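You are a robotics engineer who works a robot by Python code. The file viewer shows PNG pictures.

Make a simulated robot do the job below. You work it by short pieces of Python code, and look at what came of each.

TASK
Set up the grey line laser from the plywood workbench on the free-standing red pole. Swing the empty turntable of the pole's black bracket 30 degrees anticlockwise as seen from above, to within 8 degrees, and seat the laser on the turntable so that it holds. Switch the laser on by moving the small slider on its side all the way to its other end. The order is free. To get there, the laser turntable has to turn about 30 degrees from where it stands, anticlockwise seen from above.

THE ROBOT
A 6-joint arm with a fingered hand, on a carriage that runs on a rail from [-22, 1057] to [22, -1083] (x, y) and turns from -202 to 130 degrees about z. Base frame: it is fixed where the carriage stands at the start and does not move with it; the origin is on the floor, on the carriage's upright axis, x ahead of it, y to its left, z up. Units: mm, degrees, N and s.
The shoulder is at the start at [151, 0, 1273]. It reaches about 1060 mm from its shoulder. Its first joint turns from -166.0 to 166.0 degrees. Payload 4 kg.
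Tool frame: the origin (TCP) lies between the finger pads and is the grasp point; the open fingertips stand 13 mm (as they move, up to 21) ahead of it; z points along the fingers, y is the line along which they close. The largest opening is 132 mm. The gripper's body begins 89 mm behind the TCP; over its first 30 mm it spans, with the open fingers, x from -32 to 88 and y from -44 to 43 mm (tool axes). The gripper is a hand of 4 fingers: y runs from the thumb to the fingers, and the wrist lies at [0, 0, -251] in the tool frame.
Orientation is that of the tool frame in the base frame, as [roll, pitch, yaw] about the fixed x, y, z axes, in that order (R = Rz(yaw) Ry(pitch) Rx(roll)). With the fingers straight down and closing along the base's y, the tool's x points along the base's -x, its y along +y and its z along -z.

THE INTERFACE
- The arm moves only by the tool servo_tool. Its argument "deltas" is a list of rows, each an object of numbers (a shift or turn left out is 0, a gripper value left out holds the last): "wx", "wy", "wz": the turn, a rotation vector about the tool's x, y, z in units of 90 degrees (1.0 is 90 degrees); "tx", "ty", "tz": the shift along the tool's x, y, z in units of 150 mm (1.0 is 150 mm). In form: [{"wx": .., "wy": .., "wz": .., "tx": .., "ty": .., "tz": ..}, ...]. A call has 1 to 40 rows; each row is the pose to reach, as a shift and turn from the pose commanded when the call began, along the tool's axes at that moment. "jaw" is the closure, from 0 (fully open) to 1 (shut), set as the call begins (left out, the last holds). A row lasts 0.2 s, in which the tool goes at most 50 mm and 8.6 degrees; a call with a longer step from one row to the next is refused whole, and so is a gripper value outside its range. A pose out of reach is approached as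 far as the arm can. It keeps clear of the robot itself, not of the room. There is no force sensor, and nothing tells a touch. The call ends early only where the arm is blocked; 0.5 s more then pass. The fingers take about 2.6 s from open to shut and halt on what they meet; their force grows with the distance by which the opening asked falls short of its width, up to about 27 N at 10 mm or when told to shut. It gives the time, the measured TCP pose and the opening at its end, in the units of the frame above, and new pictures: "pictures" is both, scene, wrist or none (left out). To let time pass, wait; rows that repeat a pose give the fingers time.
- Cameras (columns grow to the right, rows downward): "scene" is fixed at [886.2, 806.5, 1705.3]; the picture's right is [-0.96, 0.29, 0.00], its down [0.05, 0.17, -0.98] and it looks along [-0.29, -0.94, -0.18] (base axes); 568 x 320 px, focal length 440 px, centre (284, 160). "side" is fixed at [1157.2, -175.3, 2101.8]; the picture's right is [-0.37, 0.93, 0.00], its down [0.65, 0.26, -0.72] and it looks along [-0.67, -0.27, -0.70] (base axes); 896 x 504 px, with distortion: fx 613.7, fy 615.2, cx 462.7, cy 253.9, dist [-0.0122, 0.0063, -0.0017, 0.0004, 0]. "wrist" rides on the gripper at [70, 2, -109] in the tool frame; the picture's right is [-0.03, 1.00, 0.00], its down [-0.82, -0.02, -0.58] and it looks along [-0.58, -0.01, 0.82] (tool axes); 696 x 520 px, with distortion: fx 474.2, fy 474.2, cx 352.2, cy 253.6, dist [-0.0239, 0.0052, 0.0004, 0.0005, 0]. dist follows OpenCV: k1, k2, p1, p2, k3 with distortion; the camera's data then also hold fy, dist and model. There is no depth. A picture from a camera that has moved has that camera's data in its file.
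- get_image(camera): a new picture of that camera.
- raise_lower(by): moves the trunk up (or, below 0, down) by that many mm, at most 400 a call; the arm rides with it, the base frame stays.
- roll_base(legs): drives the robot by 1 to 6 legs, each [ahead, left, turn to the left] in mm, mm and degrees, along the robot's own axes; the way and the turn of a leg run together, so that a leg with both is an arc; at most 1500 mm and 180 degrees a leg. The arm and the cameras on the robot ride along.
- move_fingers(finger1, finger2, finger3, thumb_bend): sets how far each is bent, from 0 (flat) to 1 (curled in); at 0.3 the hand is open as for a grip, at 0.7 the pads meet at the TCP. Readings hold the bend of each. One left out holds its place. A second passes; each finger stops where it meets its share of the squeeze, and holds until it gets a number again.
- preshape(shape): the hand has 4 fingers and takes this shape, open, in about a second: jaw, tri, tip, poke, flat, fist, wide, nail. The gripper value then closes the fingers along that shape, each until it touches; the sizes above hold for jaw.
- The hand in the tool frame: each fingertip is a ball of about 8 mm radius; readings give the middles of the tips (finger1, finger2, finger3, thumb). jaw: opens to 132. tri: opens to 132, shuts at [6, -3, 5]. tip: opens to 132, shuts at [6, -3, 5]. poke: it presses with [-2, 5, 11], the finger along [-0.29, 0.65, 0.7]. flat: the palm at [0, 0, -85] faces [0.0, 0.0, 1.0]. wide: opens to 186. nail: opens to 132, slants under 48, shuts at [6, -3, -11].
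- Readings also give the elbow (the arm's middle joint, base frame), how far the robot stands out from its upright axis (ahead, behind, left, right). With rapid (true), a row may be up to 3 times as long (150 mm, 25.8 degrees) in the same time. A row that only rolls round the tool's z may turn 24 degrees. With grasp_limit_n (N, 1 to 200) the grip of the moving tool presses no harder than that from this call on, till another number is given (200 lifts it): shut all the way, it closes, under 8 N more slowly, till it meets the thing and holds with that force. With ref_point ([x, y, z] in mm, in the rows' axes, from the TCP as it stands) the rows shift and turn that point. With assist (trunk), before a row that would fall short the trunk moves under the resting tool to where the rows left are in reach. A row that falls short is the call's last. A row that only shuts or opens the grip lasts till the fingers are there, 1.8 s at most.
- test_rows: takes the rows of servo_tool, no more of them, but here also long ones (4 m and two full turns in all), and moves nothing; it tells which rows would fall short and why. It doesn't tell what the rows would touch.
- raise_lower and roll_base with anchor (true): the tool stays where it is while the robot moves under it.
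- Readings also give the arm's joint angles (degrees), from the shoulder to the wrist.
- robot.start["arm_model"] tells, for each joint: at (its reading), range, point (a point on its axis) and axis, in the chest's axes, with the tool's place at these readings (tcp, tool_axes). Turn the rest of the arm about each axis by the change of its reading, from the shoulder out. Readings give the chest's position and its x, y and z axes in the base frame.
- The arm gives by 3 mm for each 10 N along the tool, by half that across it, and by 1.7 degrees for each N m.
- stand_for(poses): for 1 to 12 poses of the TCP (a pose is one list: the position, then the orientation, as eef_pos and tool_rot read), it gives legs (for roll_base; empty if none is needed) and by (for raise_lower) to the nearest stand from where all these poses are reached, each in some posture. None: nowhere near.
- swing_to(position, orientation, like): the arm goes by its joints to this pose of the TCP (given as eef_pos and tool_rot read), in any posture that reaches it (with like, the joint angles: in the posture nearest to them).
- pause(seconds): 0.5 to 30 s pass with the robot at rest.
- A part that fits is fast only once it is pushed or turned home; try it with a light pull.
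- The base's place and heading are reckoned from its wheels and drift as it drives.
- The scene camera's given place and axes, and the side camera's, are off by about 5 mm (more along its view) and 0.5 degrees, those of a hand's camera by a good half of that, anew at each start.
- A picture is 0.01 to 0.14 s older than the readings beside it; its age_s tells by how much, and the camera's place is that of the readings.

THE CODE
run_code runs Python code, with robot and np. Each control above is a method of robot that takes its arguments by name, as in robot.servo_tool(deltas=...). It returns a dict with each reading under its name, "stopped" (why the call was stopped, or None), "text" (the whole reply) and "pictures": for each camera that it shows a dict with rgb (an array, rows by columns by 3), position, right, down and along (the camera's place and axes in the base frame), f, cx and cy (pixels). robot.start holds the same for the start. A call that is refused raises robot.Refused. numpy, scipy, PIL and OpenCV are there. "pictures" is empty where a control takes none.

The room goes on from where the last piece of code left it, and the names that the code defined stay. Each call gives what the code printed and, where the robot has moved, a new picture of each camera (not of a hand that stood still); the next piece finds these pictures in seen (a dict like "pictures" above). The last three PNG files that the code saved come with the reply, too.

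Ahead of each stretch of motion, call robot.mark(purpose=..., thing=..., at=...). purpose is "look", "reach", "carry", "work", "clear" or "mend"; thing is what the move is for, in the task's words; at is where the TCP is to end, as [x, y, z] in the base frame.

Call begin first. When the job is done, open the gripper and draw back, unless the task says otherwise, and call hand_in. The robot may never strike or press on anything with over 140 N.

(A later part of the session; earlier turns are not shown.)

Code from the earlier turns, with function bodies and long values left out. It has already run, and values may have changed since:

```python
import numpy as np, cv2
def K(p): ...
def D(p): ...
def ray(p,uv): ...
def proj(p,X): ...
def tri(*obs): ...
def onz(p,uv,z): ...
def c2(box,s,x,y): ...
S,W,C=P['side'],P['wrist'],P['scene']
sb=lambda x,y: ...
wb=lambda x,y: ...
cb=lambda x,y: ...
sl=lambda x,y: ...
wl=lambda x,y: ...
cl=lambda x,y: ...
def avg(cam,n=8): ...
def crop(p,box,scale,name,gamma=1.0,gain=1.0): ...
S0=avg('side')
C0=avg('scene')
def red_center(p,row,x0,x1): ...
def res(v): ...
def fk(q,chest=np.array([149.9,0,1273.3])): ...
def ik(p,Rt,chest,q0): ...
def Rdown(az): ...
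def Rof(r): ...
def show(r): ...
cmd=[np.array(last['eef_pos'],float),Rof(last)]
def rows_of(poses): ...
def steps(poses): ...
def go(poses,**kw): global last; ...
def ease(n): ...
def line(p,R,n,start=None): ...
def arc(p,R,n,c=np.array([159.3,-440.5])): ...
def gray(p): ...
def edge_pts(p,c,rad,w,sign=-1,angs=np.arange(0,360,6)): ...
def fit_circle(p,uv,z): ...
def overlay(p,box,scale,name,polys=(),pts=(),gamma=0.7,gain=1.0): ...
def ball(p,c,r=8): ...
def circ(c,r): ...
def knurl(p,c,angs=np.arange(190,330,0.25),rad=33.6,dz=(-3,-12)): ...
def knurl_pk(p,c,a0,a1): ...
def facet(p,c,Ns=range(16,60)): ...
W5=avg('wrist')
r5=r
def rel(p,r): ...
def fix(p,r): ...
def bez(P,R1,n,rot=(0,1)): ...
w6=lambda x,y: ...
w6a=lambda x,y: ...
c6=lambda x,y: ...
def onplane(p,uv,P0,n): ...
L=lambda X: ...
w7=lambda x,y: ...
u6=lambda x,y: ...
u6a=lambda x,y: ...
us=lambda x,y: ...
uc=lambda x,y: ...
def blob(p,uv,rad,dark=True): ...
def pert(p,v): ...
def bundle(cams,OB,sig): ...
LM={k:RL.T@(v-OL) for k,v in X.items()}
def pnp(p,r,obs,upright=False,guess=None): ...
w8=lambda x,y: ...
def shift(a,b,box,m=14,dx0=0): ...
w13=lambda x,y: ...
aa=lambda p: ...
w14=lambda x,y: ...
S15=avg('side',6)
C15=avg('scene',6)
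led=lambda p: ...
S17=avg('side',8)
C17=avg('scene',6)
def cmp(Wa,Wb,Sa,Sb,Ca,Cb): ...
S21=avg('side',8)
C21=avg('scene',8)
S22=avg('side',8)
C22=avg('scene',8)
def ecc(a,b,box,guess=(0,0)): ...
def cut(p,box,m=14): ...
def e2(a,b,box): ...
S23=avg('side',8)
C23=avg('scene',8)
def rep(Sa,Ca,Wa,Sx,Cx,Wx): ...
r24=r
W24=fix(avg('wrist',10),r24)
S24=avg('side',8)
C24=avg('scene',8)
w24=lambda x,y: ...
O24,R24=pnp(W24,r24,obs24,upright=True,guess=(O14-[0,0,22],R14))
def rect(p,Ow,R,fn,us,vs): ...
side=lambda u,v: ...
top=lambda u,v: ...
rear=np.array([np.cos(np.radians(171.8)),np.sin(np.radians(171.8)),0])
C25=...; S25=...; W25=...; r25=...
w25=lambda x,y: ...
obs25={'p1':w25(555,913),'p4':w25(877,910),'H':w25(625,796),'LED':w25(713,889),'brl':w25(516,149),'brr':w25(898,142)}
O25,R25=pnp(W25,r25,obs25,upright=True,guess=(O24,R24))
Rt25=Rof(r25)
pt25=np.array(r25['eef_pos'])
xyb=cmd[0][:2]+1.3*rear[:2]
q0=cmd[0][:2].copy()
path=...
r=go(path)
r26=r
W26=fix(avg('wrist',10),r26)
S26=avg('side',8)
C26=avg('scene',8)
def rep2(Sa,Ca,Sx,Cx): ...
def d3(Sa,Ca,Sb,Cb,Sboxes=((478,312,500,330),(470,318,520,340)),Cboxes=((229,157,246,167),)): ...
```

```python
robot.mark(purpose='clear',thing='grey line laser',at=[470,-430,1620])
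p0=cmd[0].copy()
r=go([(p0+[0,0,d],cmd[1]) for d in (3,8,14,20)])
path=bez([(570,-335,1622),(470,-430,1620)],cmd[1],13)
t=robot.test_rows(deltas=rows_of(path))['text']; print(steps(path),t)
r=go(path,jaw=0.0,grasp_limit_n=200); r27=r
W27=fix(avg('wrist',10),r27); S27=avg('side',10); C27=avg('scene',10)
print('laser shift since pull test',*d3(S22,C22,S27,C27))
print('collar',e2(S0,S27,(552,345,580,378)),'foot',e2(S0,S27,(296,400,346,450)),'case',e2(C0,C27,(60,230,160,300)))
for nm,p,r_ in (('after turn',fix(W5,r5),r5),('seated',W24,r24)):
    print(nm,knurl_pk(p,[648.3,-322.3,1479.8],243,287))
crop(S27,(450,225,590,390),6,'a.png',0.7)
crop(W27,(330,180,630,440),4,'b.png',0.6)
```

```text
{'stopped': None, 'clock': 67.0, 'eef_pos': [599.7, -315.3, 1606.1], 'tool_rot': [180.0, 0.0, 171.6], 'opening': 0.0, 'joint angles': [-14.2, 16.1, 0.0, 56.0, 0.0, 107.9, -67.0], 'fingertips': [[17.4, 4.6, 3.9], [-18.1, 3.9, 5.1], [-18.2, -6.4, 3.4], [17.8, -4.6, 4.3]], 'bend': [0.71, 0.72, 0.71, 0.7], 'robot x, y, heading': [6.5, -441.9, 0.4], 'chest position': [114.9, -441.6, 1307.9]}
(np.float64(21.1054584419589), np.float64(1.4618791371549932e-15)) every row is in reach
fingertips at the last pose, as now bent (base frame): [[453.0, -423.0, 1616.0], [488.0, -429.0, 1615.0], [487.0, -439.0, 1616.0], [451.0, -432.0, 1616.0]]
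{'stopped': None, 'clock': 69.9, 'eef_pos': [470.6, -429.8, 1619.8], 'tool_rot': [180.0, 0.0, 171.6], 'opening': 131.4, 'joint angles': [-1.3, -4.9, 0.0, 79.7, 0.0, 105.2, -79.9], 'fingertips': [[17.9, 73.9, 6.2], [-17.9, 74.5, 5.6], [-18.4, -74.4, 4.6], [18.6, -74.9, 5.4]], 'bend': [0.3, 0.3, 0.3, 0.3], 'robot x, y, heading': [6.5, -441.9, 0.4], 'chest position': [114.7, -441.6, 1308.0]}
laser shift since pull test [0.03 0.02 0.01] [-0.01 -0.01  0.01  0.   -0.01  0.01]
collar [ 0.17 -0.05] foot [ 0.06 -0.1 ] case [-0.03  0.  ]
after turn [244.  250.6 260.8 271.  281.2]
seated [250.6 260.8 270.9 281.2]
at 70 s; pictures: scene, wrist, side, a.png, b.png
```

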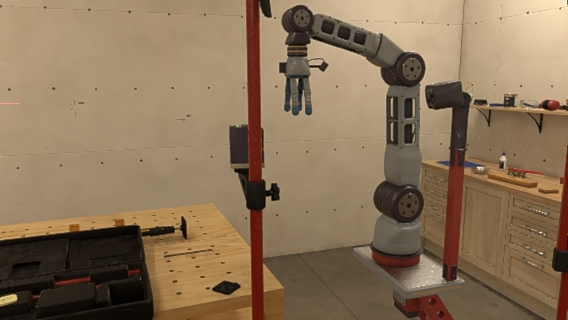

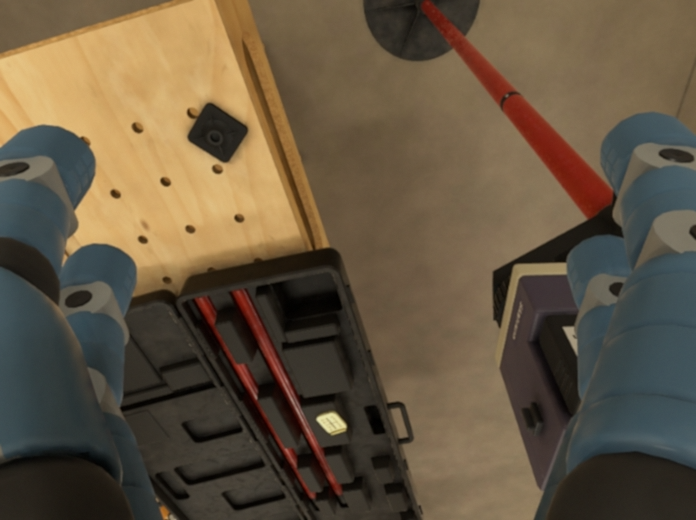

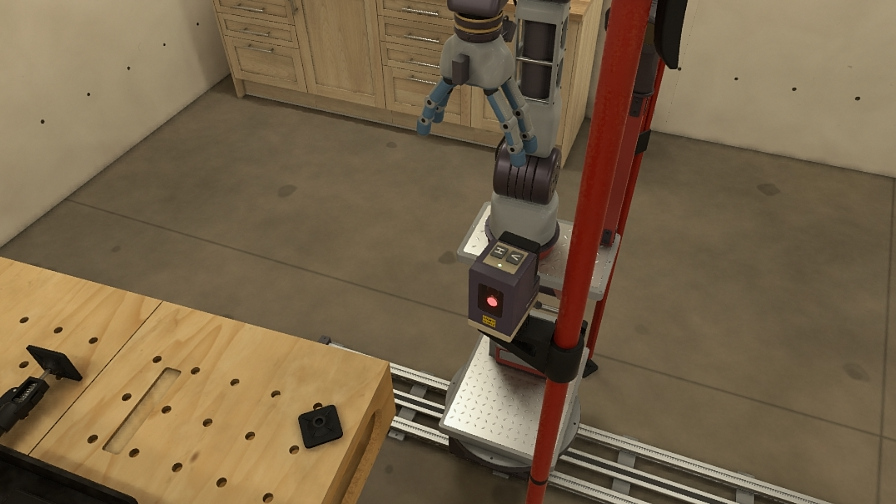

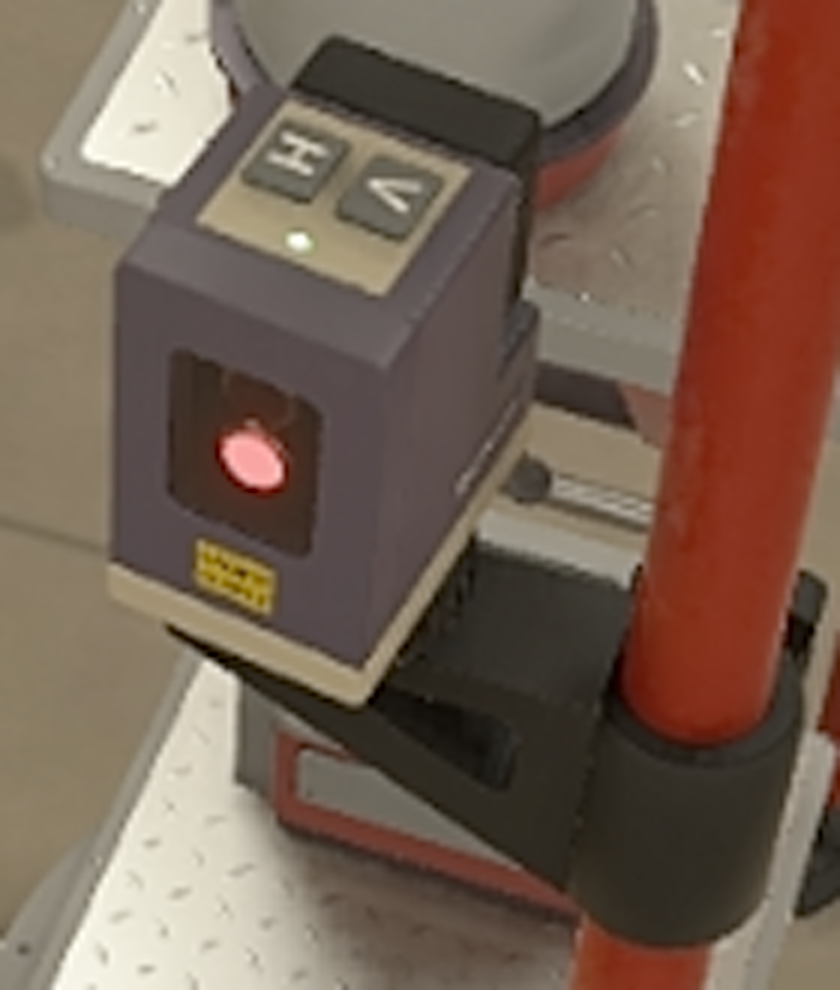

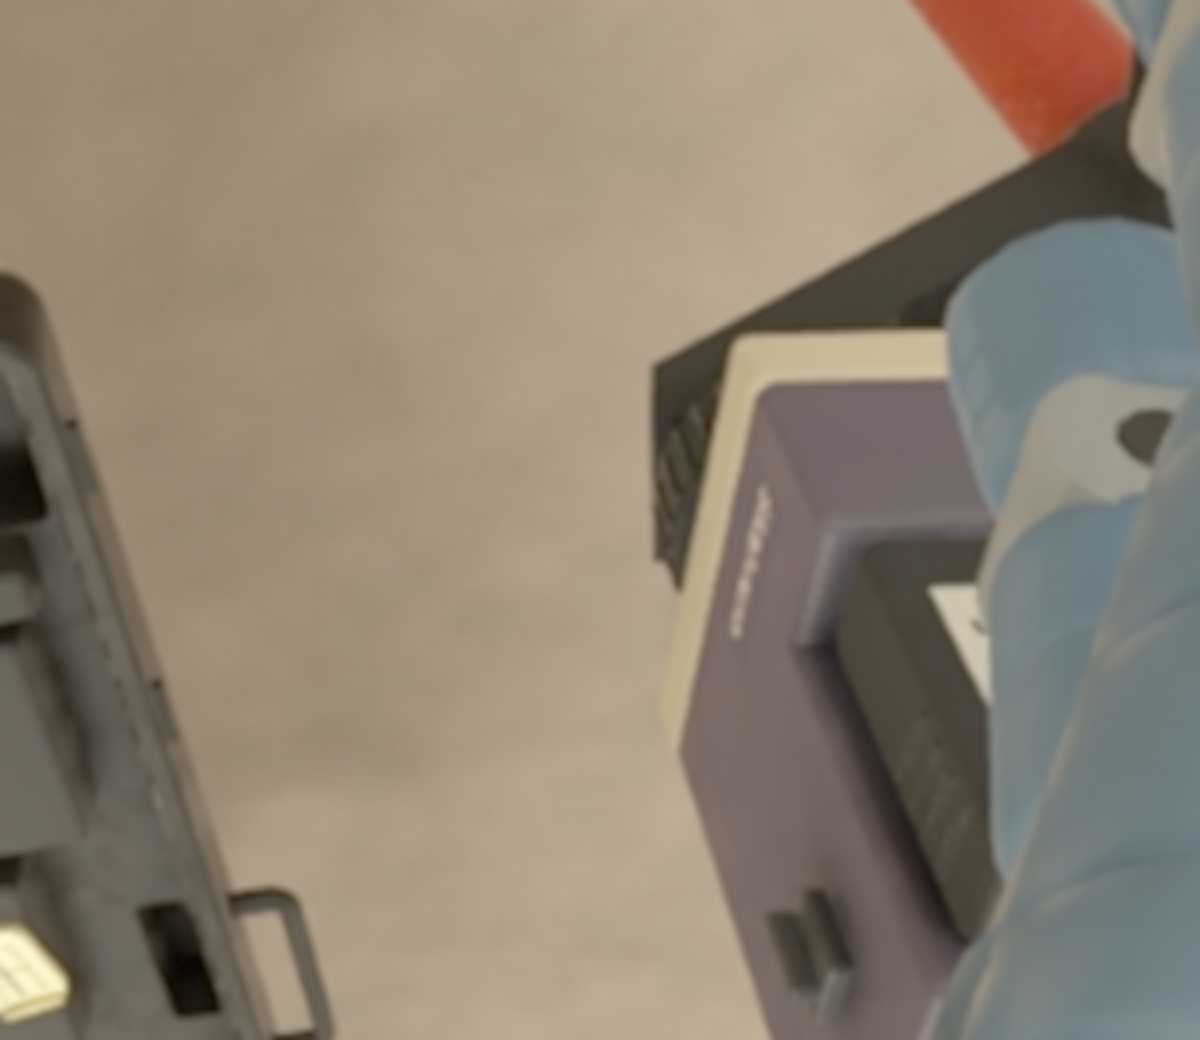

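Request:
hand_in()

```text
Handed in.
```

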